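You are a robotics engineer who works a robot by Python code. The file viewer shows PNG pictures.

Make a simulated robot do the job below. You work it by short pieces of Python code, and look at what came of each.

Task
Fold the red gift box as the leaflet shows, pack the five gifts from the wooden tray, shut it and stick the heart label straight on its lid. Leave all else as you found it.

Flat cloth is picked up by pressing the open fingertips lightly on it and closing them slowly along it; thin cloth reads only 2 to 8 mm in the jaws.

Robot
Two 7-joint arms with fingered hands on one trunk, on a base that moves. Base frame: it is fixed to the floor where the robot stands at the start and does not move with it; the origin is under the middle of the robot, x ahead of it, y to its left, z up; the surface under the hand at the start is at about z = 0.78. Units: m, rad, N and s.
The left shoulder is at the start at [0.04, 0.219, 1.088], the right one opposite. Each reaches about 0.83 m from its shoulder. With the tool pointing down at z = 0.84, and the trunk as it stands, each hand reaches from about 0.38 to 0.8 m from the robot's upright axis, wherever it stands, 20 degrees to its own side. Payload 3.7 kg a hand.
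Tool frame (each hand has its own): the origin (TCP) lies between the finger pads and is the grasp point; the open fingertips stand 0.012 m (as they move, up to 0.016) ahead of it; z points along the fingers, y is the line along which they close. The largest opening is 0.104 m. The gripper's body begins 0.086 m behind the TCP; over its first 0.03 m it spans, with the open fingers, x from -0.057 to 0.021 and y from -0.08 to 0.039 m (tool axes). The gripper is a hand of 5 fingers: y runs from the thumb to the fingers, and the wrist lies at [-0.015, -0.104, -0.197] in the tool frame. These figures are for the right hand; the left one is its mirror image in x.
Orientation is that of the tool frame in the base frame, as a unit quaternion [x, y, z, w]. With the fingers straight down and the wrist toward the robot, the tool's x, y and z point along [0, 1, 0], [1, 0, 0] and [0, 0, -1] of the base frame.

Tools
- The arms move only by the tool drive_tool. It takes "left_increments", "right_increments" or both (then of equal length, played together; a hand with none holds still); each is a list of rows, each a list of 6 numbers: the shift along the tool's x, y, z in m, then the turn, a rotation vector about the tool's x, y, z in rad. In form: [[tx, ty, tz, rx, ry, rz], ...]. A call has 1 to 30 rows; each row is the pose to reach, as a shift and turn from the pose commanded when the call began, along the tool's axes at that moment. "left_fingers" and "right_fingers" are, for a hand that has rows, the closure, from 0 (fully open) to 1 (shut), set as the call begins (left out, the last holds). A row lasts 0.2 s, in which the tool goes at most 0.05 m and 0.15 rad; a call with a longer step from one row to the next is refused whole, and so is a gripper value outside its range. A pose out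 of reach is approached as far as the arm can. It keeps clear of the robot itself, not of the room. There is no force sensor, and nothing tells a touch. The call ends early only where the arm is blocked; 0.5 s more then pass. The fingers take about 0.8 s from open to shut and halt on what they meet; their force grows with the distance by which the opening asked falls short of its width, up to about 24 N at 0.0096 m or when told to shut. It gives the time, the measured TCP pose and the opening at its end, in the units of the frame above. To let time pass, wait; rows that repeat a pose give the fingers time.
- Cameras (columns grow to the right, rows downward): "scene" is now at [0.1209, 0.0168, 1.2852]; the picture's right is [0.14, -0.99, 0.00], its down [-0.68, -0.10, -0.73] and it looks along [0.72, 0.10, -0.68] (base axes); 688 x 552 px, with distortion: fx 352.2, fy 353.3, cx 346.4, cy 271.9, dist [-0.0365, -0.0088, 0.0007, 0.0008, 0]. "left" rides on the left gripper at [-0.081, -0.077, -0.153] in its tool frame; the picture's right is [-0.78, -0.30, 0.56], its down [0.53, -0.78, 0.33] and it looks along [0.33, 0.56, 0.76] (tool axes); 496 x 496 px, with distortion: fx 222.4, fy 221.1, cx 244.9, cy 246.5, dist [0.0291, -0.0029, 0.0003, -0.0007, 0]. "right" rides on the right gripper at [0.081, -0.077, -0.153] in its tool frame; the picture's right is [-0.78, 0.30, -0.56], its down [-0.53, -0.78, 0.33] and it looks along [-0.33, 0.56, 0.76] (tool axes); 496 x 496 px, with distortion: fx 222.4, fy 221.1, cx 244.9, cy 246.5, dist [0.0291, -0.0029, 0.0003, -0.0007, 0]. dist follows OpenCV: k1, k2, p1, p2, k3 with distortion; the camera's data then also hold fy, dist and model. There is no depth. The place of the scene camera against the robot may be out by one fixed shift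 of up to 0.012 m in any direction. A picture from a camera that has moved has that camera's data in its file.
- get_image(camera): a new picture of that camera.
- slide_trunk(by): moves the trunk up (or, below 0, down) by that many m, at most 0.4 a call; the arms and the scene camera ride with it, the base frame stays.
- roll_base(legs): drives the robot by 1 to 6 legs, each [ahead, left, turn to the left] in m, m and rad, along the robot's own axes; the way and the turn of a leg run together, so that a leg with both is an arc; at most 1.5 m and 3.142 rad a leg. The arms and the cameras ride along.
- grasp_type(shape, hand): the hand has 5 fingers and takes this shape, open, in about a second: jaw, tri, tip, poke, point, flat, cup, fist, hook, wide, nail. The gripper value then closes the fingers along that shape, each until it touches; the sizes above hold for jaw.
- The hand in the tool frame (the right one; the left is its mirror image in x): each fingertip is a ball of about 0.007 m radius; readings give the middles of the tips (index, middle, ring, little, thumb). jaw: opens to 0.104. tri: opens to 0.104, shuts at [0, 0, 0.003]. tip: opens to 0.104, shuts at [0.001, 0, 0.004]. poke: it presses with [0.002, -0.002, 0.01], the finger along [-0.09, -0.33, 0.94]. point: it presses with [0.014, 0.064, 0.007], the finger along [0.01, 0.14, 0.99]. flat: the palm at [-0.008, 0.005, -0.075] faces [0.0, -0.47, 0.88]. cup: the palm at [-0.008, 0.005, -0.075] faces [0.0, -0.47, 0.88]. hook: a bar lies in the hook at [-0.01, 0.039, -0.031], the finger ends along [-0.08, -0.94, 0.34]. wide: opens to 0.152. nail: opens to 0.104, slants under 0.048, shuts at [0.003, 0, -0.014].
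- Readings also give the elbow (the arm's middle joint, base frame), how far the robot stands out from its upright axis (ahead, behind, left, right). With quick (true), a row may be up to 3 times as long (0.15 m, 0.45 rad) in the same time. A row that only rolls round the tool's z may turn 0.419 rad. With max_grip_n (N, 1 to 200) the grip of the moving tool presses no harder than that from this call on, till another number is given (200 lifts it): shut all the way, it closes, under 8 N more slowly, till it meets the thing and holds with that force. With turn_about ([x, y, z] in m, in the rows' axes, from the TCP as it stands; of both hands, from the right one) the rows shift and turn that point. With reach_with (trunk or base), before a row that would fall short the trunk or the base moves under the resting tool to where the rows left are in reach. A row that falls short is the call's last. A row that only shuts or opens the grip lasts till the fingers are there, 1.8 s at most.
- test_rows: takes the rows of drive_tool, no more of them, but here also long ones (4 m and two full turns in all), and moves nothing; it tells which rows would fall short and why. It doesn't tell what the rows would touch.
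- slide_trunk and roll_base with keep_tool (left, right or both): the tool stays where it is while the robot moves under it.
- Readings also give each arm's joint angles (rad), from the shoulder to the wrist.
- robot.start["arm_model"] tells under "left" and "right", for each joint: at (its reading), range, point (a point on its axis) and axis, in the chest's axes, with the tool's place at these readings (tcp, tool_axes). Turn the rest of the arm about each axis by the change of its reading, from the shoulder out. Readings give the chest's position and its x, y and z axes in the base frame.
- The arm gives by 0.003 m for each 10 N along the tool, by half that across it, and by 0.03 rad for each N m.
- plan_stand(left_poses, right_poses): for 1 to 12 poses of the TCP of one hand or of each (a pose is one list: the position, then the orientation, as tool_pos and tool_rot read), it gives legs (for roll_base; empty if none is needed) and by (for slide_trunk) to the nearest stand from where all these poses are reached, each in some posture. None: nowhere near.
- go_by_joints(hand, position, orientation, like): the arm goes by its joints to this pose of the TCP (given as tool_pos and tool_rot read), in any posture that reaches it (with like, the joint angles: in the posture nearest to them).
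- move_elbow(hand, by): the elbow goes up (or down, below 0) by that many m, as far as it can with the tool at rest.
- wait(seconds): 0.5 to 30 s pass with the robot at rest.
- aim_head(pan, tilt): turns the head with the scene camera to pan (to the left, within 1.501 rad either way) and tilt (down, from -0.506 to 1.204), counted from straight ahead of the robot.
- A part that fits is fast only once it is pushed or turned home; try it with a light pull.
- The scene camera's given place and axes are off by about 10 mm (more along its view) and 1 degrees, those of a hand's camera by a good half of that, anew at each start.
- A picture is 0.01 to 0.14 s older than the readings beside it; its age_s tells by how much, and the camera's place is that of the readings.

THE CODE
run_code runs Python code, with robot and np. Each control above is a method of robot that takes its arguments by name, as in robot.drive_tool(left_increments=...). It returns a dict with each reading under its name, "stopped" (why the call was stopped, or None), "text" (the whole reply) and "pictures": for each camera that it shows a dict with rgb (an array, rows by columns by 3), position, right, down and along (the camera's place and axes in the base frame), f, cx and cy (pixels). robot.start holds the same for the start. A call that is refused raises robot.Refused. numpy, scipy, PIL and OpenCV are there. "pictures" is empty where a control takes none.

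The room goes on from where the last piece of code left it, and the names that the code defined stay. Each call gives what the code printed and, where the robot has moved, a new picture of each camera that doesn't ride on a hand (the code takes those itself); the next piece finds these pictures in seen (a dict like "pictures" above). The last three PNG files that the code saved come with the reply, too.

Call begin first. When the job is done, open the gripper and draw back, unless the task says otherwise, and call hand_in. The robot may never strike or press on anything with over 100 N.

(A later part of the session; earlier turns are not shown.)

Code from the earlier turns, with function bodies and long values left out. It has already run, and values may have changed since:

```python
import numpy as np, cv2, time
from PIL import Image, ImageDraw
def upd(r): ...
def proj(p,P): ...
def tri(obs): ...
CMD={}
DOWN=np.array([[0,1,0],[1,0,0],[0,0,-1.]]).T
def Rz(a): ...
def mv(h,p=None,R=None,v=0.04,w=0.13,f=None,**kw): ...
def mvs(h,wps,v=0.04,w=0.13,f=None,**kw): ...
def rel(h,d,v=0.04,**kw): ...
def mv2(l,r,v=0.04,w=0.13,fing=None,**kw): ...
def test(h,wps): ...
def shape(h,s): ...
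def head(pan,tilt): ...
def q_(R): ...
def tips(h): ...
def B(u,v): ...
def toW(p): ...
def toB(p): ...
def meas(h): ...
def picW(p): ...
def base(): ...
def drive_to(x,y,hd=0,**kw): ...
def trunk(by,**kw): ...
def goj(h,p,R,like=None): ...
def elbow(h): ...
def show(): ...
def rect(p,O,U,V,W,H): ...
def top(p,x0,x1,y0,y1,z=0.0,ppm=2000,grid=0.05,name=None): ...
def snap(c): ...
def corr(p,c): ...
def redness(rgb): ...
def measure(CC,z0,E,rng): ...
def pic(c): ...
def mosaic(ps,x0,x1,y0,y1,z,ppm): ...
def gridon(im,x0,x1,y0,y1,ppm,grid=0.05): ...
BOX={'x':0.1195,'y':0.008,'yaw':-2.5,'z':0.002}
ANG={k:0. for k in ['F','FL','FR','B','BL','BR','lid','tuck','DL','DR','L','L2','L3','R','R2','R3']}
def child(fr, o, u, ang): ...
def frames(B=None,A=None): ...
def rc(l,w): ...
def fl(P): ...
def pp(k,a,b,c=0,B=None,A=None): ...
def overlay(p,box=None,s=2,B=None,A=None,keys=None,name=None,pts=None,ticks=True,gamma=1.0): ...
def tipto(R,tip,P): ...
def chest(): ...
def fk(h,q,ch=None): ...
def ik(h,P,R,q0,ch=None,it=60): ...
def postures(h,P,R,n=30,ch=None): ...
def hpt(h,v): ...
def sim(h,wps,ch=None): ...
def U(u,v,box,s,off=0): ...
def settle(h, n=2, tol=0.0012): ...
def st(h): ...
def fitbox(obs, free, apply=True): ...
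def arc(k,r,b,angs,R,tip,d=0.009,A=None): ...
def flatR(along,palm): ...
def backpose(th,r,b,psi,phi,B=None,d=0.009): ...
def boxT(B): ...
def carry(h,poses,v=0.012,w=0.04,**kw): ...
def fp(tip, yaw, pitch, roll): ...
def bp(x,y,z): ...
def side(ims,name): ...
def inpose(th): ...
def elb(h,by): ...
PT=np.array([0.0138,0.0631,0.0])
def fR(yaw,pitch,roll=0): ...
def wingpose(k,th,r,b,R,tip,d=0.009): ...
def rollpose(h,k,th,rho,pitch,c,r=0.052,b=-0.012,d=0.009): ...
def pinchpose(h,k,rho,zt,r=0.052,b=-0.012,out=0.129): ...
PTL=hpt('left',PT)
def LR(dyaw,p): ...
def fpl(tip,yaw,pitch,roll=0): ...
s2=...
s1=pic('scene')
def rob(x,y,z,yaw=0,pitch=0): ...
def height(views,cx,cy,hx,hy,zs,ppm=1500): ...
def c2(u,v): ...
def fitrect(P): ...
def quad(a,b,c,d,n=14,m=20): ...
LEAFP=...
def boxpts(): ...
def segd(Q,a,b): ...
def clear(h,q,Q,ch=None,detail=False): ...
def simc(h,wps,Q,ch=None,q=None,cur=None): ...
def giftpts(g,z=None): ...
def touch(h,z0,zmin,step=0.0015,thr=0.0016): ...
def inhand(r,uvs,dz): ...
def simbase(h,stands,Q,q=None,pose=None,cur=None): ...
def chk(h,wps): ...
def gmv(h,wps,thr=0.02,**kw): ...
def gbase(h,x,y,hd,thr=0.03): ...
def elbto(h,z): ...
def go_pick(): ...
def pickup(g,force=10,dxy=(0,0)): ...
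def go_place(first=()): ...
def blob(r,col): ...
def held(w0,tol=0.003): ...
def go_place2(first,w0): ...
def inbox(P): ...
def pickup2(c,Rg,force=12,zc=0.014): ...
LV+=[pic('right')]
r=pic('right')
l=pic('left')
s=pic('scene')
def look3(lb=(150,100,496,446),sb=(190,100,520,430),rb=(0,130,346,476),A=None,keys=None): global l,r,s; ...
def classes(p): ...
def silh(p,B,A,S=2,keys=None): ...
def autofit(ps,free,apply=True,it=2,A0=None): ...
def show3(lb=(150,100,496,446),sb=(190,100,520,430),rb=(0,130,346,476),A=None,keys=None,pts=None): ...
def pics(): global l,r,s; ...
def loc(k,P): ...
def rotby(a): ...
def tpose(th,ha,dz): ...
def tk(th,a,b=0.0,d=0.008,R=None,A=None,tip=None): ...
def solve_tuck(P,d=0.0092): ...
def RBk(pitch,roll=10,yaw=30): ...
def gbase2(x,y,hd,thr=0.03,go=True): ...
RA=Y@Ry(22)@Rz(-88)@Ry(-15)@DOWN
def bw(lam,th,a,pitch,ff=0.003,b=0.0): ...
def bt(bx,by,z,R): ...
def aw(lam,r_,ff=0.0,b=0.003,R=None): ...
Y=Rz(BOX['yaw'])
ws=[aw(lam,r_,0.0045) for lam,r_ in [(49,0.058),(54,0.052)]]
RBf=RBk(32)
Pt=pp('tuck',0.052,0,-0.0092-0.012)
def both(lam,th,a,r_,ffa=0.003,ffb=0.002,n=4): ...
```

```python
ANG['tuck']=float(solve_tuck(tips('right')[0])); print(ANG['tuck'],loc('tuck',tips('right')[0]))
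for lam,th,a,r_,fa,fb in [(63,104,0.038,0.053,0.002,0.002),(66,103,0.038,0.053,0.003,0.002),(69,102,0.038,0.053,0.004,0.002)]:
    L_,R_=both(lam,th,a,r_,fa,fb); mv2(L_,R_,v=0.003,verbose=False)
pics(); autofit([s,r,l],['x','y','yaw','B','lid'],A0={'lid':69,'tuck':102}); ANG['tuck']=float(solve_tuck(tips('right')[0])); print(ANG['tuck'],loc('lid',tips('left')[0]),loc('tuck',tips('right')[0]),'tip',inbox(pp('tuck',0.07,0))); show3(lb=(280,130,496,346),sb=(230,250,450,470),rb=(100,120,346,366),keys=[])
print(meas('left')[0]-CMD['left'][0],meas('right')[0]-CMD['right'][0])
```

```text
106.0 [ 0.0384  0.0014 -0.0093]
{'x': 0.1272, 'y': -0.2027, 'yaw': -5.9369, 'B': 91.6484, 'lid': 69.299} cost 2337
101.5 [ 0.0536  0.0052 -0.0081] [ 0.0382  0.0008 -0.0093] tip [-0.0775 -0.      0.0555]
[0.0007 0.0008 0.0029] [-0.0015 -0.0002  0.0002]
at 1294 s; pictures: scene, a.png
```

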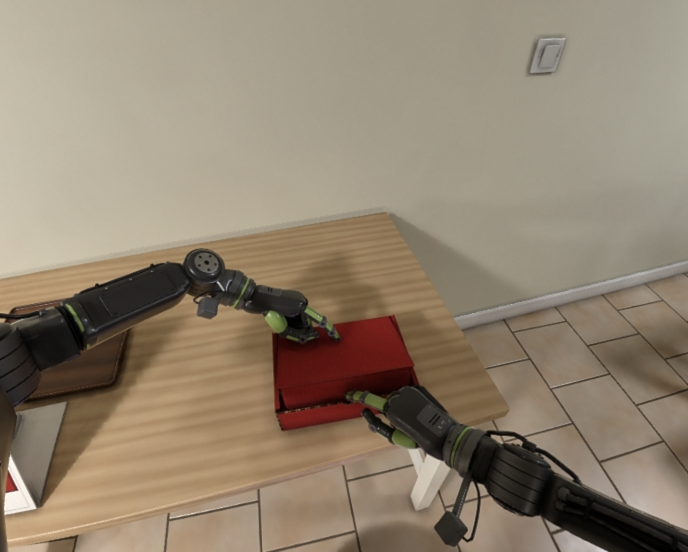

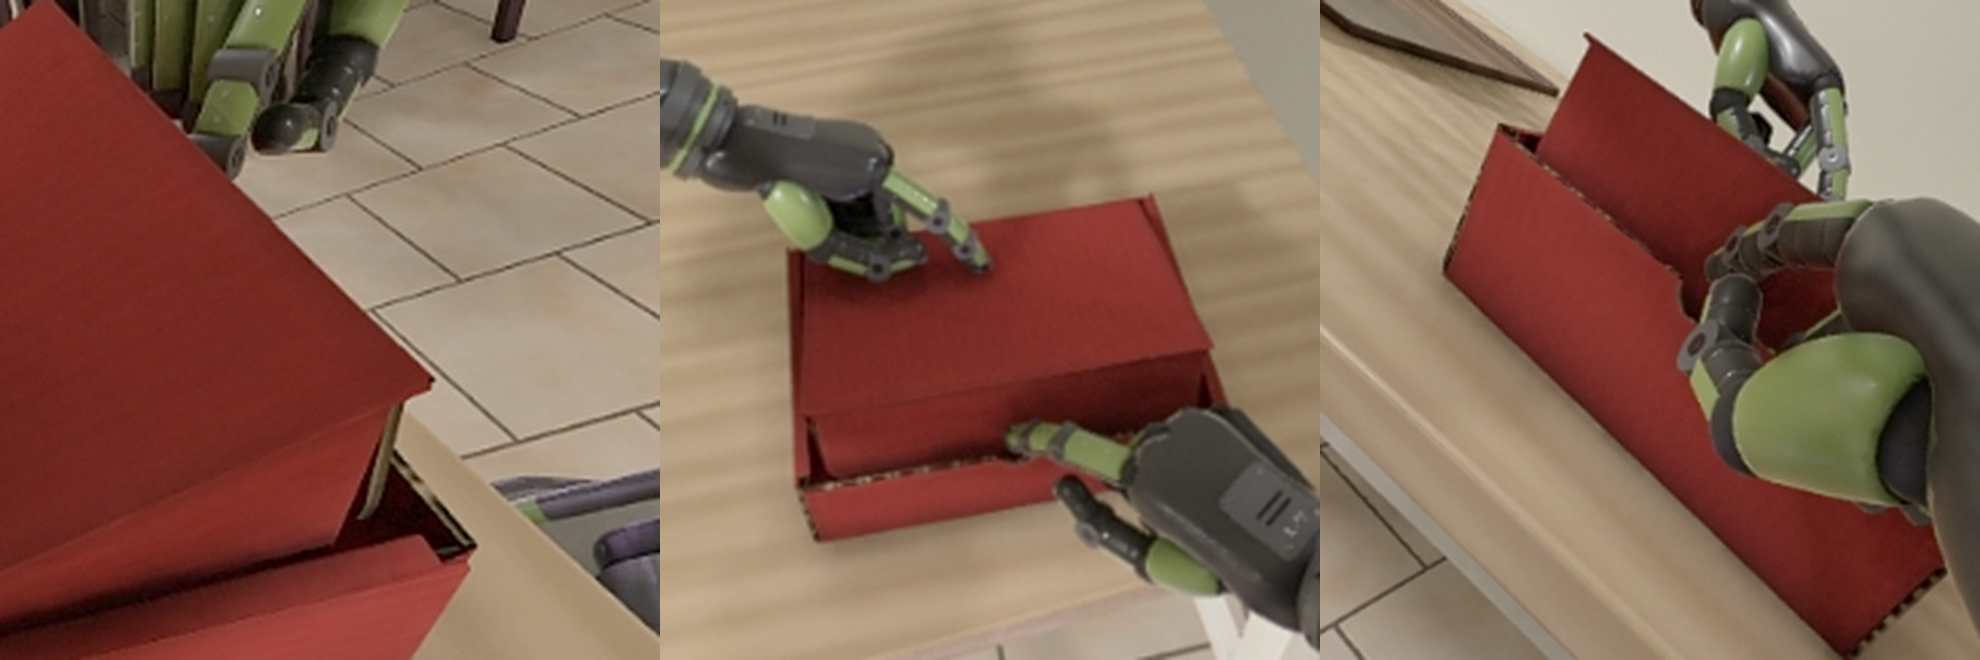

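```python
RBp=RBk(15)
def lw(lam,r_=0.137,ff=0.0,b=0.0,R=None):
    R=RBp if R is None else R
    return (tipto(R,PT,pp('lid',r_,b,-0.009+ff,A={'lid':lam})),R)
rel('right',Y@np.array([-0.02,0,0.006]),v=0.005,verbose=False)
mvs('right',[bt(-0.105,0,0.16,RBp),lw(62)],v=0.015); settle('right')
pics(); autofit([s,r,l],['x','y','yaw','B','lid']); print(loc('lid',tips('right')[0]))
mvs('right',[lw(lam) for lam in (68,73,78,82)],v=0.004)
pics(); autofit([s,r,l],['x','y','yaw','B','lid'],A0={'lid':82,'tuck':95}); print(loc('lid',tips('right')[0])); show3(lb=(230,130,496,396),sb=(230,250,450,470),rb=(60,120,346,406),keys=[])
```

```text
right at [ 0.0356 -0.2354  0.1262] err mm [ 0.2 -0.  -1. ] rot err deg [-0.3 -0.4 -0.3] w 0.0
{'x': 0.129, 'y': -0.2026, 'yaw': -5.6765, 'B': 92.8267, 'lid': 68.0122} cost 2077
[ 0.1358  0.0002 -0.0235]
right at [ 0.0171 -0.2338  0.0785] err mm [-1.9 -0.2 -1.1] rot err deg [-0.1  0.3  0.3] w 0.0
{'x': 0.1275, 'y': -0.2016, 'yaw': -5.7031, 'B': 91.1425, 'lid': 83.7523} cost 1507
[ 0.1402 -0.0013 -0.007 ]
at 1303 s; pictures: scene, a.png
```

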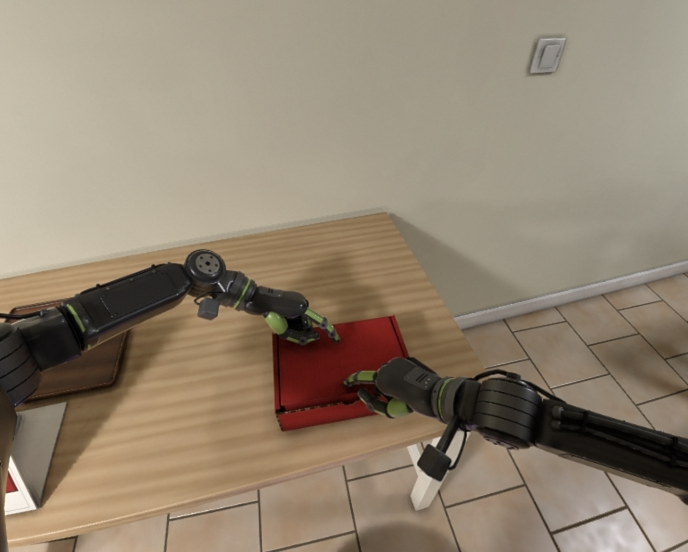

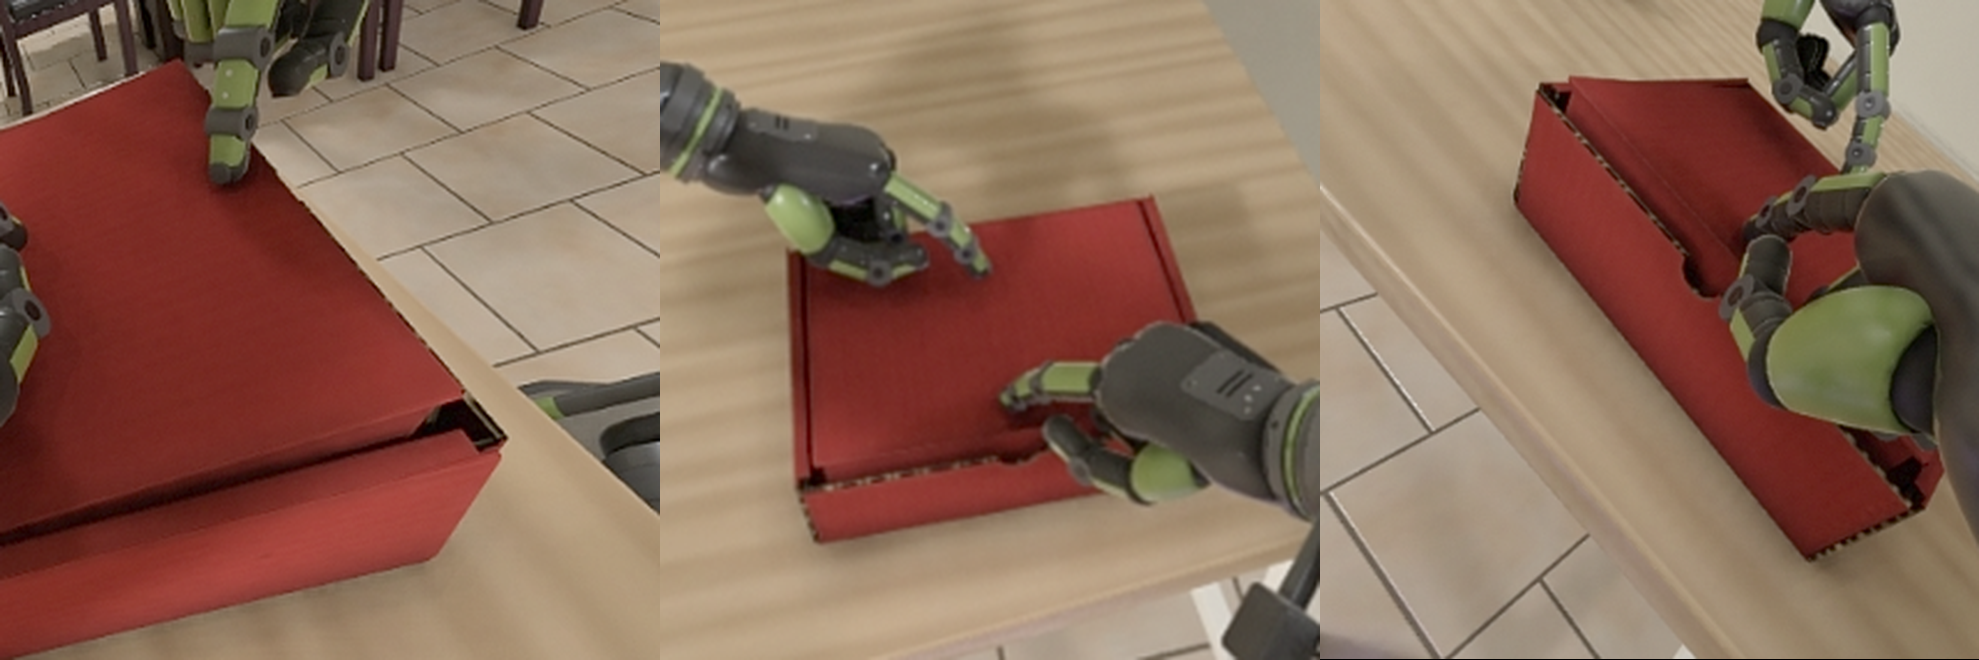

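```python
for i in range(10):
    rel('right',[0,0,-0.0025],v=0.003,verbose=False); e=meas('right')[0]-CMD['right'][0]; print(tips('right')[0][2].round(4),(e*1000).round(1))
    if e[2]>0.004 or tips('right')[0][2]<0.079: break
pics(); show3(lb=(230,130,496,396),sb=(230,250,450,470),rb=(60,120,346,406),keys=[])
```

```text
0.0941 [-1.4 -0.6 -0.1]
0.0937 [-1.  -0.3 -0.1]
0.0898 [-1.7 -1.  -0.1]
0.0881 [-1.9  0.6  0.1]
0.0853 [-2.3  0.2  0.3]
0.0819 [-1.9 -0.2 -1.4]
0.0814 [-1.   0.6  0.5]
0.081 [-1.   1.   1.9]
0.0802 [-0.9  1.1  4. ]
at 1309 s; pictures: scene, a.png
```

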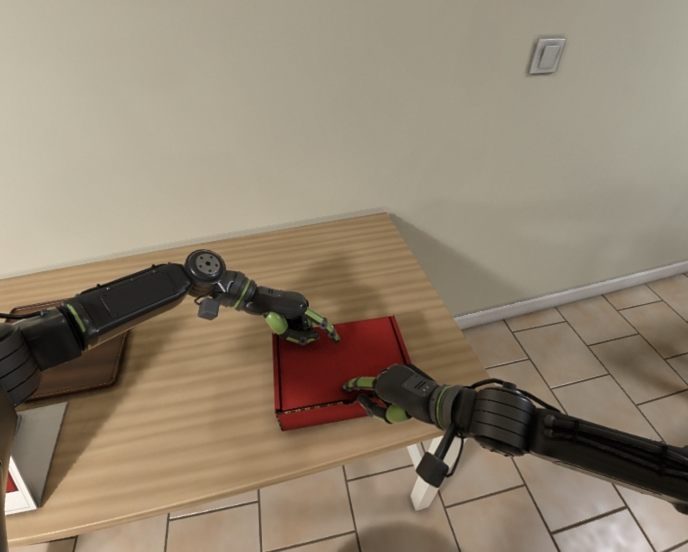

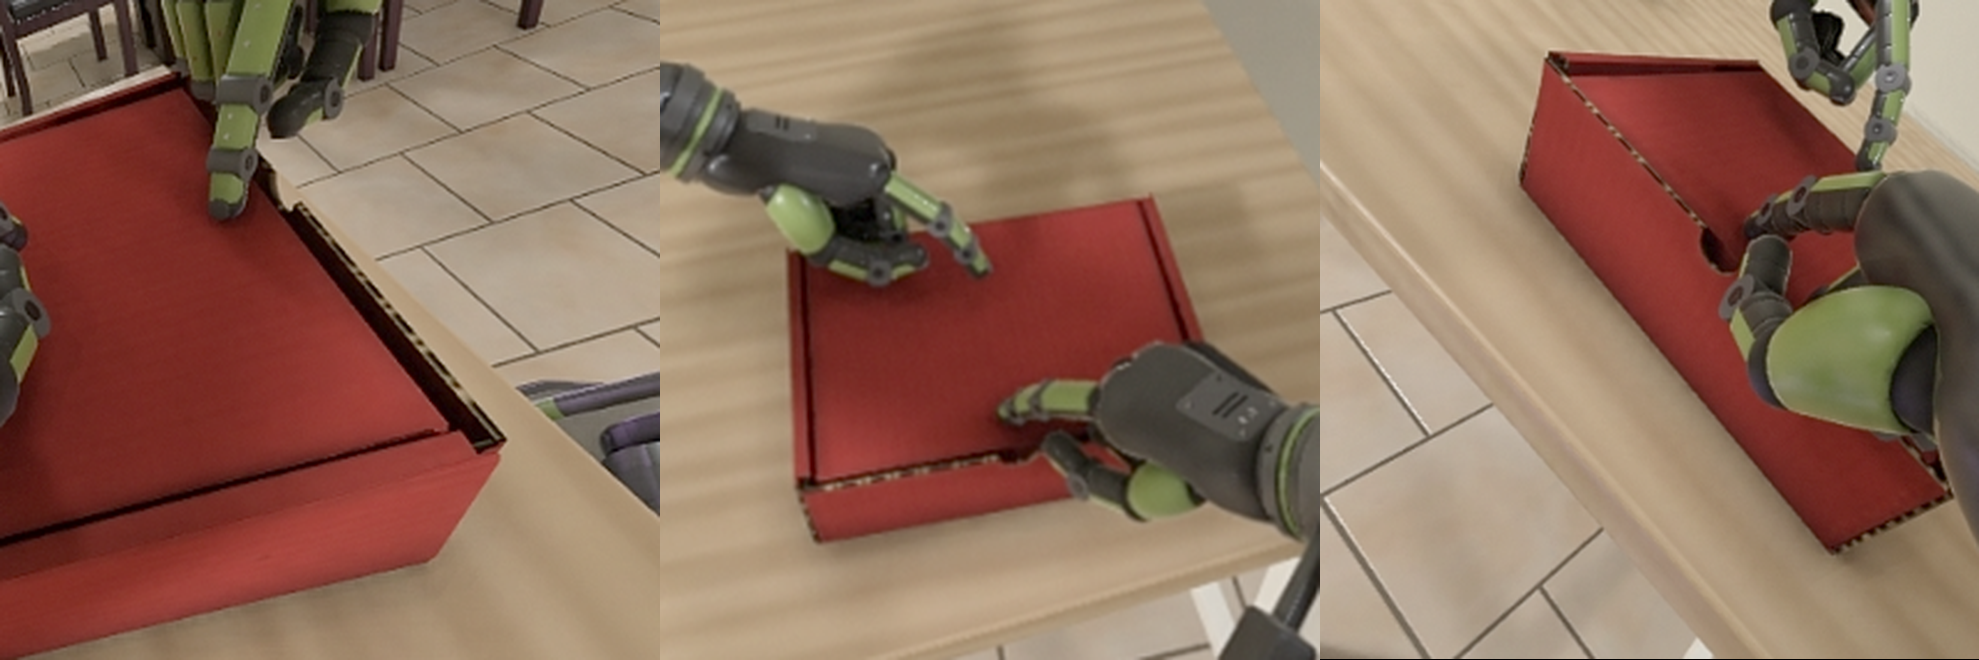

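```python
rel('right',[0,0,0.02],v=0.002,verbose=False); rel('right',[-0.01,0,0.04],v=0.01); rel('left',[0,0,0.03],v=0.01)
upd(robot.wait(seconds=3))
pics(); ANG['tuck']=90; autofit([s,r,l],['x','y','yaw','B','lid'],A0={'lid':87}); show3(lb=(230,130,496,396),sb=(230,250,450,470),rb=(40,160,326,446),keys=[])
```

```text
right at [ 0.0065 -0.2319  0.1163] err mm [-2.4  1.7 -0.8] rot err deg [-0.1  0.2  0.2] w 0.0
left at [ 0.1675 -0.1411  0.1092] err mm [ 0.7  0.1 -0.3] rot err deg [-0.1 -0.1  0.3] w 0.096
{'x': 0.1281, 'y': -0.2019, 'yaw': -5.7816, 'B': 91.3938, 'lid': 87.668} cost 1734
at 1317 s; pictures: scene, a.png
```

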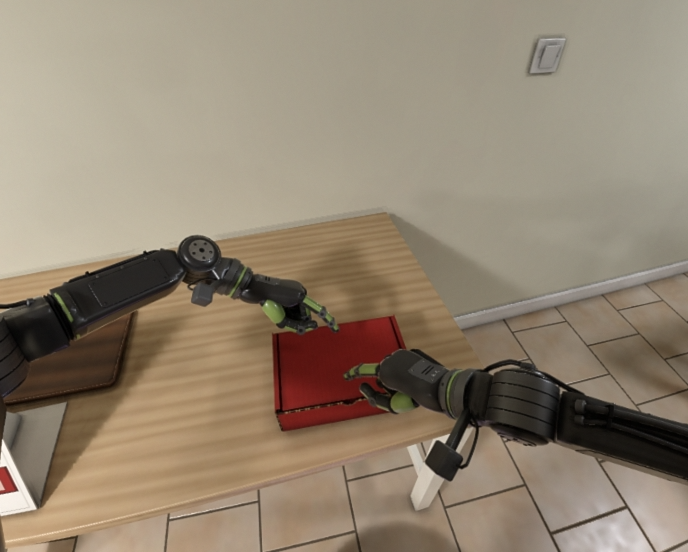

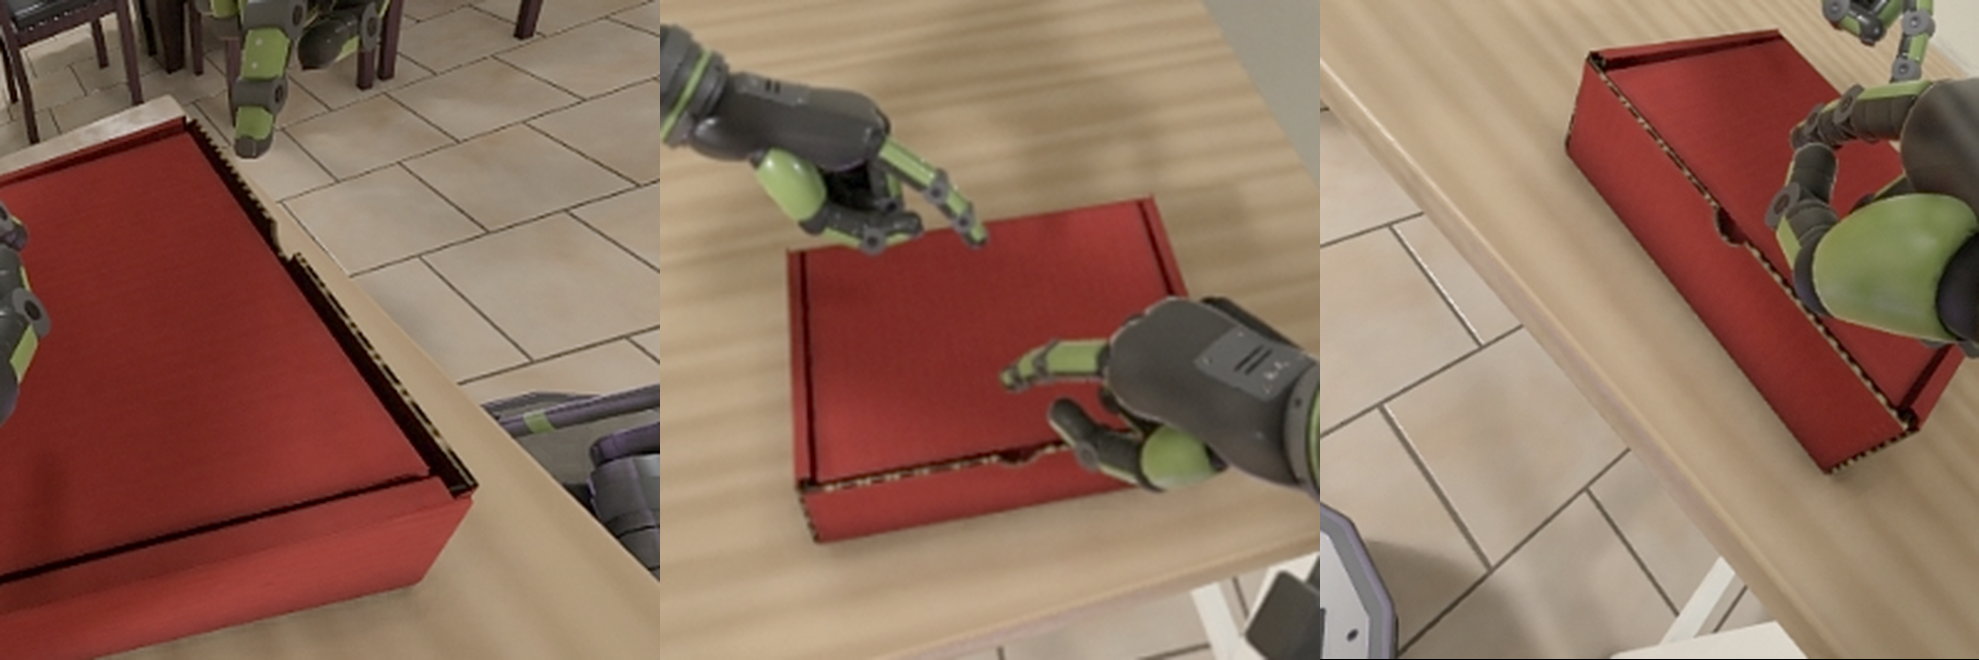

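```python
ANG['lid']=89.5; Y=Rz(BOX['yaw']); RBf=RBk(32)
mvs('left',[(tipto(RA,PTL,bp(0.105,0.005,0.125)),RA),(tipto(RA,PTL,bp(0.10,0.005,0.058)),RA)],v=0.02); settle('left')
mv('left',tipto(RA,PTL,bp(0.0865,0.005,0.058)),RA,v=0.003)
mvs('right',[bt(-0.12,0,0.125,RBf),bt(-0.11,0,0.052,RBf)],v=0.015); settle('right')
for bx_ in (-0.092,-0.088,-0.085,-0.082):
    mvs('right',[bt(bx_,0,0.052,RBf)],v=0.003,verbose=False); print(inbox(tips('right')[0]),inbox(tips('left')[0]),(meas('right')[0]-CMD['right'][0])*1000)
pics(); im1=overlay(l,(280,130,496,346),3,keys=[],gamma=0.7)
mvs('right',[bt(-0.11,0,0.052,RBf)],v=0.004,verbose=False); upd(robot.wait(seconds=1))
pics(); side([im1,overlay(l,(280,130,496,346),3,keys=[],gamma=0.7),overlay(s,(230,250,450,470),3,keys=[],gamma=0.7)],'a.png')
```

```text
left at [ 0.2428 -0.1449  0.0371] err mm [ 2.2  1.8 -1.4] rot err deg [-0.   0.   0.1] w 0.096
left at [ 0.2262 -0.1454  0.0393] err mm [-1.  -0.1  0.8] rot err deg [-0.   0.   0.1] w 0.096
right at [-0.0263 -0.2236  0.0165] err mm [-2.9  1.  -0. ] rot err deg [-0.2  0.1  0.3] w 0.0
[-0.0934 -0.0036  0.0491] [0.0858 0.0056 0.0563] [-0.8461 -2.6078 -0.1299]
[-0.0916 -0.0034  0.0497] [0.0857 0.0056 0.058 ] [-1.7158 -1.8469  0.3701]
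[-0.0888 -0.0029  0.0491] [0.0865 0.0053 0.0579] [-1.7529 -1.3405 -0.3299]
[-0.0872 -0.0016  0.0485] [0.0893 0.0055 0.0566] [-1.6961 -0.8683 -0.7299]
at 1331 s; pictures: scene, a.png
```

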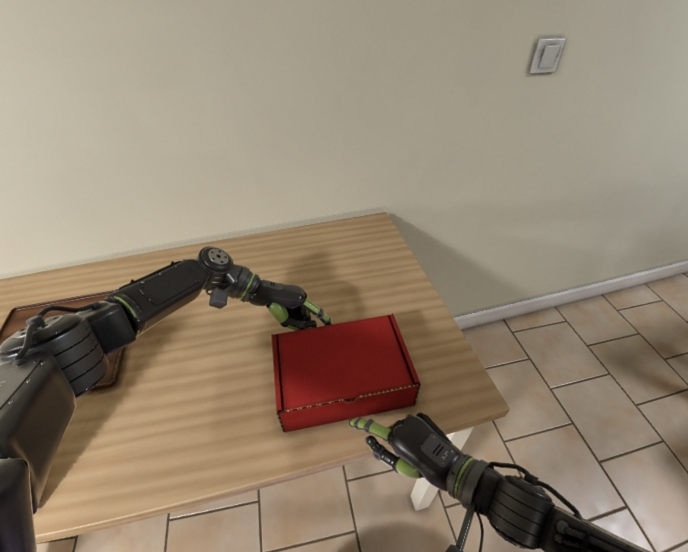

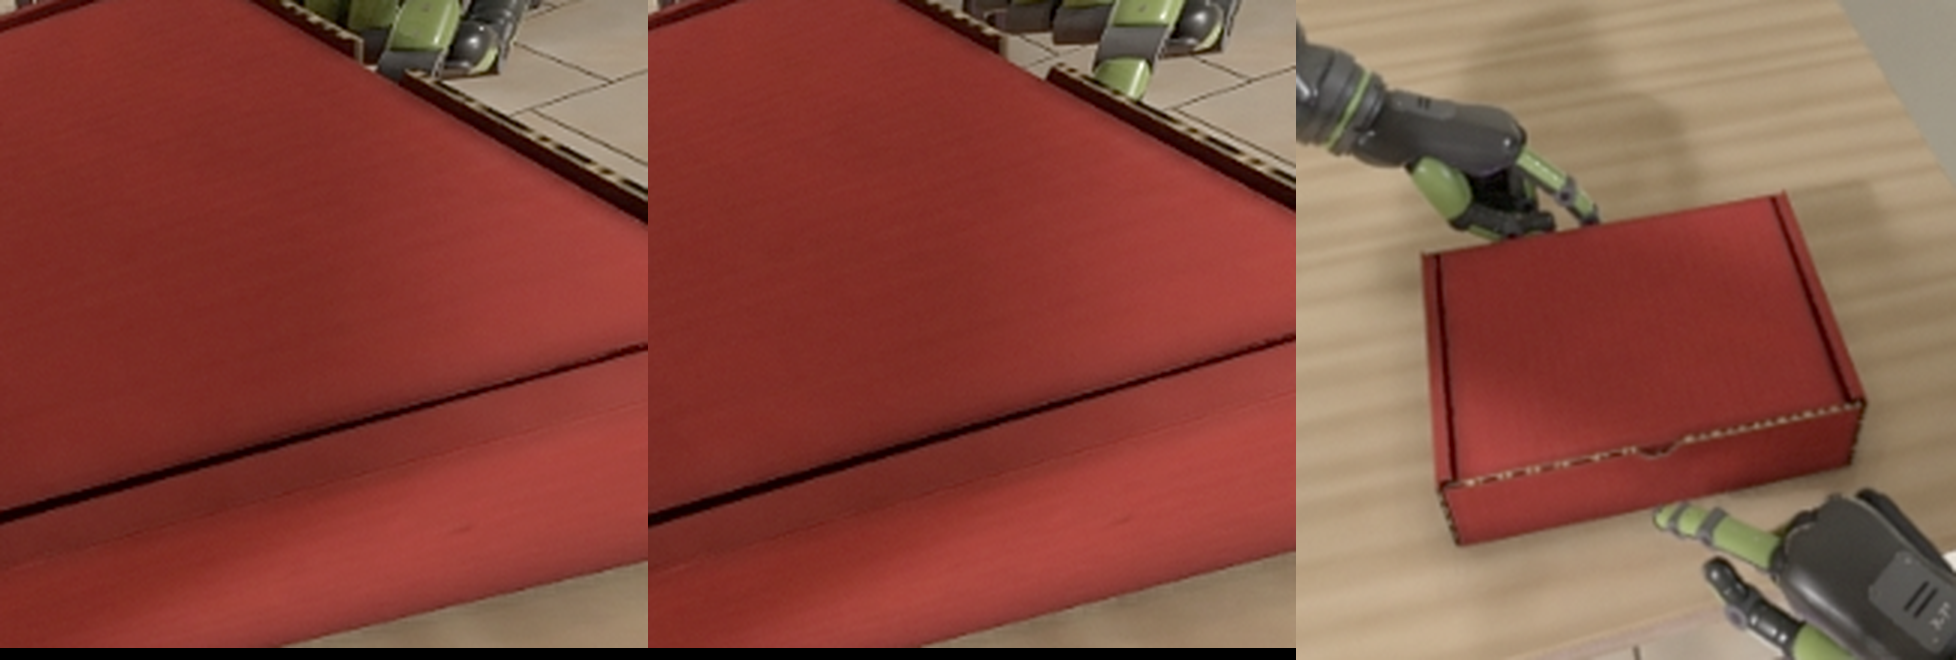

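```python
rel('left',Y@np.array([0.02,0,0]),v=0.01,verbose=False); rel('left',[0,0.03,0.12],v=0.03)
mvs('right',[bt(-0.12,-0.02,0.13,RBf),bt(-0.06,-0.12,0.2,RBk(10))],v=0.03)
pics(); ANG['F']=89; autofit([s,r,l],['x','y','yaw','B','F'],A0={'lid':90}); show3(lb=(200,130,496,426),sb=(230,250,450,470),rb=(0,160,300,460))
print(len(LV),[p['position'].round(3) for p in LV])
ims=[]
for p in LV:
    u=proj(p,[0.37,0.72,0.07]); d=np.linalg.norm(p['position']-[0.37,0.72,0.07]); w=int(0.13/d*p['f']*1.2)
    box=(int(u[0])-w,int(u[1])-w,int(u[0])+w,int(u[1])+w); print(box); ims.append(Image.fromarray(p['rgb']).crop(box).resize((660,660),Image.LANCZOS))
o=Image.new('RGB',(1980,1320))
for i,im in enumerate(ims): o.paste(im,(660*(i%3),660*(i//3)))
o.save('b.png')
```

```text
left at [ 0.2443 -0.1184  0.1602] err mm [-2.8 -1.1  1.7] rot err deg [-0.2 -0.1  0. ] w 0.0959
right at [ 0.0049 -0.354   0.1864] err mm [-0.7 -1.1 -0.3] rot err deg [ 0.4 -0.1 -0.3] w 0.0001
{'x': 0.1291, 'y': -0.2022, 'yaw': -4.5681, 'B': 90.9401, 'F': 89.2643} cost 941
6 [array([0.333, 0.36 , 0.191]), array([-0.089,  0.397,  0.617]), array([0.372, 0.346, 0.235]), array([-0.087,  0.395,  0.614]), array([0.222, 0.375, 0.193]), array([0.276, 0.379, 0.266])]
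(197, -11, 377, 169)
(172, 156, 312, 296)
(164, -5, 332, 163)
(171, 155, 311, 295)
(243, 38, 417, 212)
(184, 54, 354, 224)
at 1336 s; pictures: scene, a.png, b.png
```

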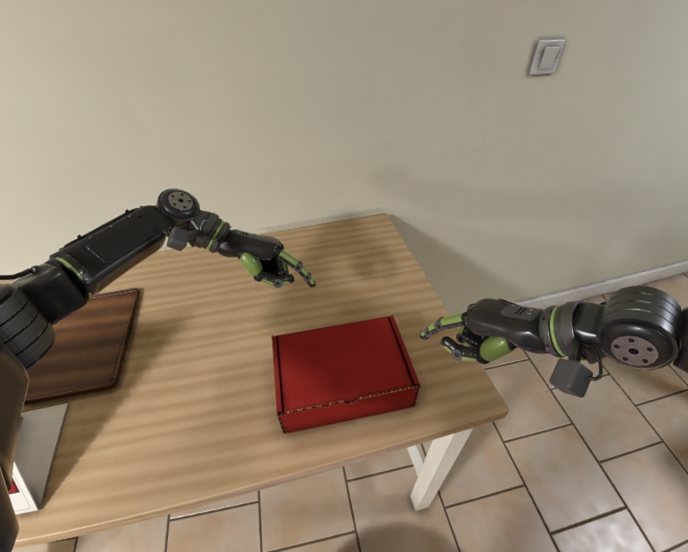

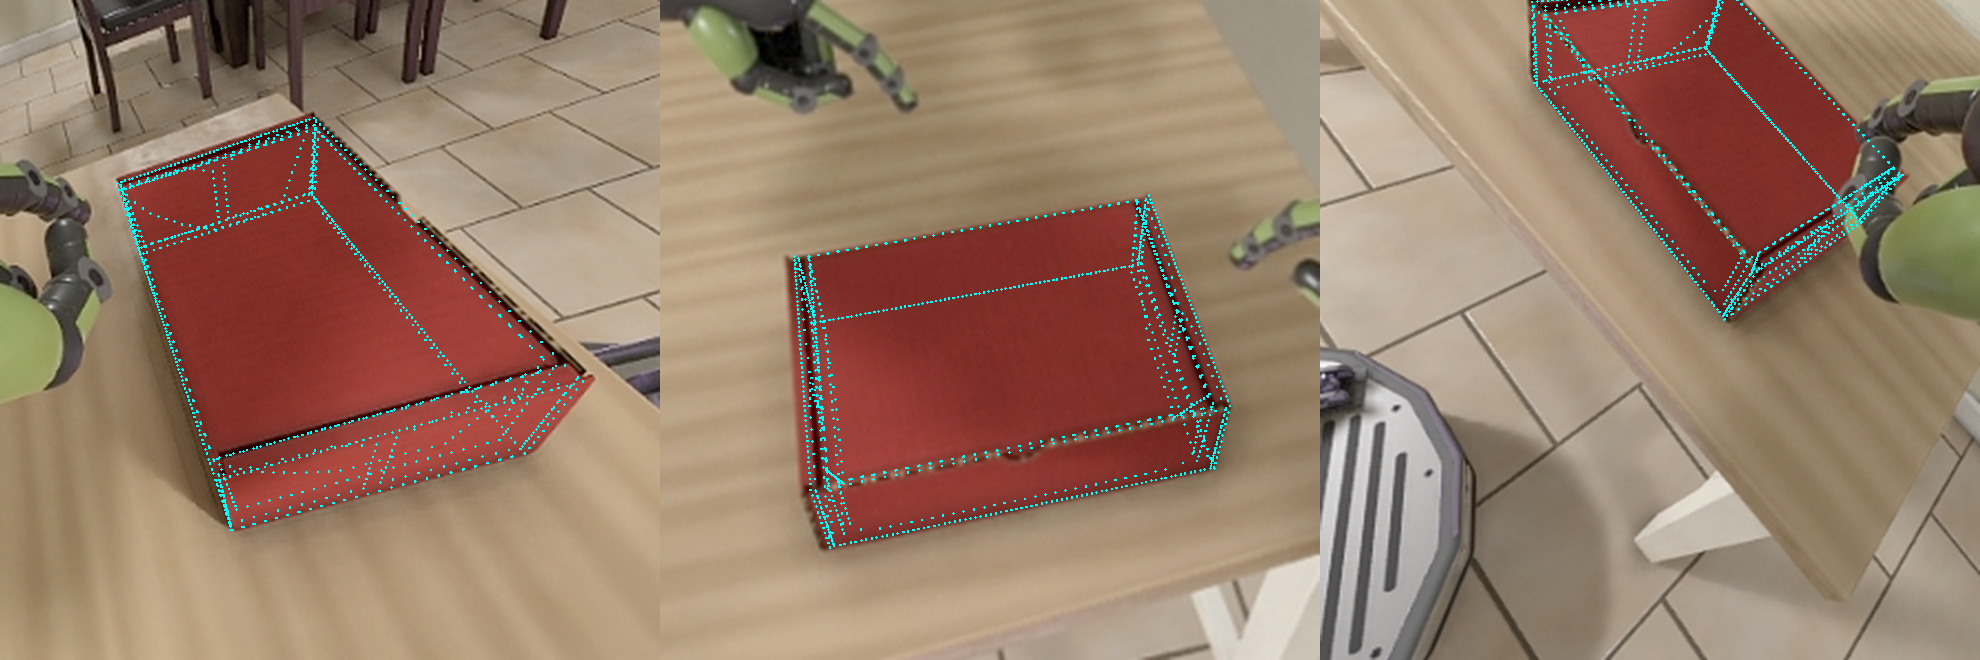

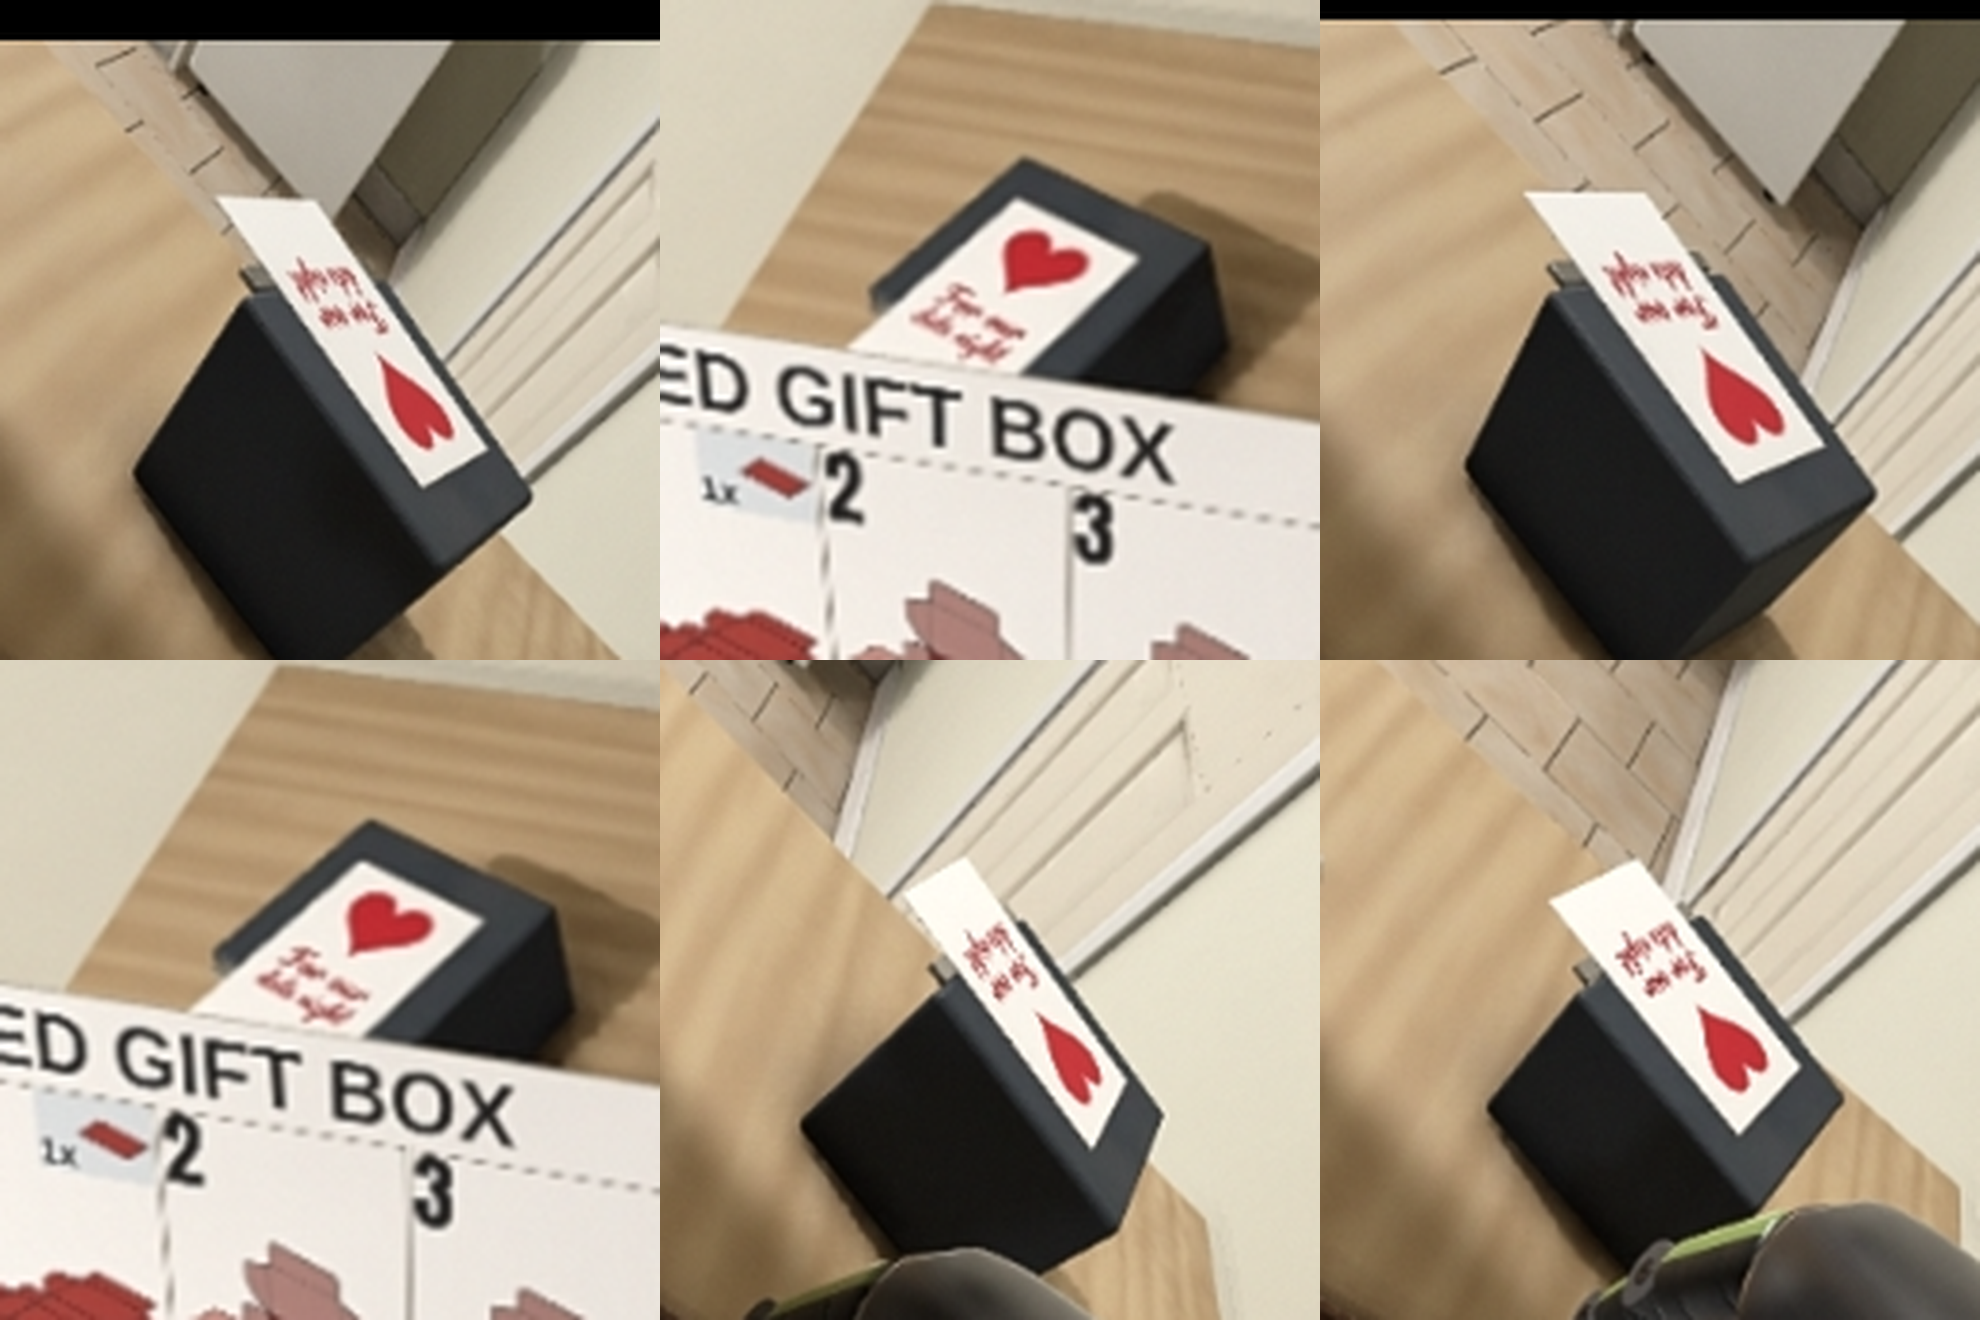

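```python
cb={0:((197,-11,377,169),0,0),1:((172,156,312,296),660,0),2:((164,-5,332,163),1320,0),4:((243,38,417,212),660,660),5:((184,54,354,224),1320,660)}
def UV(i,u,v):
    b,ox,oy=cb[i]; return (LV[i],U(u,v-oy,b,660/(b[2]-b[0]),ox))
LC={}
for k,o in {'nt':[(0,217,197),(2,1524,192),(4,903,889),(5,1549,902)],'ft':[(0,315,199),(2,1646,192),(4,967,857),(5,1637,859)],
 'fh':[(0,489,450),(2,1825,446),(4,1127,1080),(5,1800,1068),(1,1019,198)],'nh':[(0,423,489),(2,1738,483),(4,1091,1150),(5,1738,1136),(1,1140,258)],
 'b_nf':[(0,247,298),(2,1551,295),(4,942,988),(5,1585,986)],'b_nb':[(0,437,570),(2,1750,563),(4,1118,1230),(5,1757,1210),(1,1210,245)],'b_fb':[(0,532,495),(2,1876,493),(4,1164,1115),(5,1843,1098),(1,1023,157)],
 'b_bot':[(0,133,473),(2,1465,465),(4,801,1125),(5,1487,1108)],'peel':[(0,241,269),(2,1547,266),(4,928,968),(5,1573,968)]}.items():
    LC[k],e=tri([UV(*x) for x in o]); print(k,LC[k],np.round(e,4))
print(np.linalg.norm(LC['nt']-LC['nh']),np.linalg.norm(LC['ft']-LC['fh']),np.linalg.norm(LC['nt']-LC['ft']),np.linalg.norm(LC['nh']-LC['fh']))
d=(LC['nh']+LC['fh']-LC['nt']-LC['ft'])/2; print(d,np.degrees(np.arctan2(d[1],d[0])))
```

```text
nt [0.3134 0.7109 0.0759] [0.0012 0.0009 0.0003 0.0006]
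ft [0.3411 0.7773 0.0775] [0.0012 0.001  0.0013 0.0012]
fh [0.4464 0.7347 0.0776] [0.0014 0.0005 0.001  0.0014 0.0014]
nh [0.419  0.6654 0.0768] [0.0013 0.0009 0.0011 0.0014 0.0012]
b_nf [0.3379 0.6825 0.0732] [0.0019 0.0017 0.0011 0.003 ]
b_nb [0.4348 0.6367 0.0745] [0.0023 0.0005 0.0003 0.0019 0.0011]
b_fb [0.4773 0.7444 0.0751] [0.0013 0.0004 0.0006 0.0013 0.0009]
b_bot [0.3373 0.6778 0.0033] [0.0016 0.0011 0.001  0.0014]
peel [0.3317 0.6891 0.0737] [0.0005 0.0009 0.0015 0.0012]
0.11498646061631186 0.11357718749846675 0.071985642632286 0.07454061376542327
[ 0.1055 -0.044   0.0005] -22.659579593971507
at 1336 s; pictures: none, as the robot has not moved
```

```python
OBS=np.vstack([LEAFP,boxpts()]); show()
wl=[([0.2,-0.02,0.22],Rz(-50)@DOWN),([0.12,0.05,0.25],Rz(-30)@DOWN)]
simc('left',wl,OBS); gmv('left',wl)
drive_to(-0.55,-0.08,-30); drive_to(-0.55,-0.08,0); show()
head(1.3,0.6); s1=pic('scene'); head(0.7,0.6); s2=pic('scene')
side([Image.fromarray(s1['rgb']).resize((963,773)),Image.fromarray(s2['rgb']).resize((963,773))],'a.png')
```

```text
left [ 0.2453 -0.118   0.1591] J [1.094, 0.878, -1.14, 1.094, 2.231, -1.271, -0.99] elb [0.0936 0.1932 0.3409] point 0.0959
right [ 0.0049 -0.354   0.1864] J [1.616, 0.899, -1.894, 2.028, 1.452, -0.459, 0.258] elb [-0.3444 -0.6034  0.4362] point 0.0001
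base [ -0.3322  -0.0817 -29.8549] chest [-0.3326 -0.0829  0.4334]
err 0.000 clr 0.098 elb q [ 1.24  1.46 -1.27  2.12  1.3  -0.94  0.37] elb [0.01 0.33 0.42]
err 0.010 clr 0.185 fore q [ 1.23  1.8  -1.2   2.46  1.22 -1.04  0.79] elb [-0.08  0.38  0.46]
Traceback (most recent call last):
  File "code170", line 3, in <module>
    simc('left',wl,OBS); gmv('left',wl)
                         ~~~^^^^^^^^^^^
RuntimeError: guard: err 0.010 clr 0.098 elb q [ 1.23  1.8  -1.2   2.46  1.22 -1.04  0.79]
at 1336 s; pictures: none, as the robot has not moved
```

```python
gmv('left',[(CMD['left'][0]+[0,0,0.05],None)])
drive_to(-0.62,-0.08,-30); drive_to(-0.62,-0.08,0); show()
head(1.3,0.6); s1=pic('scene'); head(0.7,0.6); s2=pic('scene')
side([Image.fromarray(s1['rgb']).resize((963,773)),Image.fromarray(s2['rgb']).resize((963,773))],'a.png')
```

```text
base [ -0.6261  -0.0849 -29.7976] None
base [-0.6207 -0.078  -0.0038] None
left [-0.0955  0.1774  0.2107] J [1.166, 0.911, -1.11, 1.161, 2.215, -1.318, -0.881] elb [-0.3853  0.3808  0.3605] point 0.0959
right [-0.187  -0.1459  0.1861] J [1.614, 0.899, -1.89, 2.028, 1.447, -0.461, 0.26] elb [-0.3657 -0.5321  0.4369] point 0.0001
base [-0.6207 -0.078  -0.0038] chest [-0.6158 -0.0791  0.4328]
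at 1345 s; pictures: scene, a.png
```

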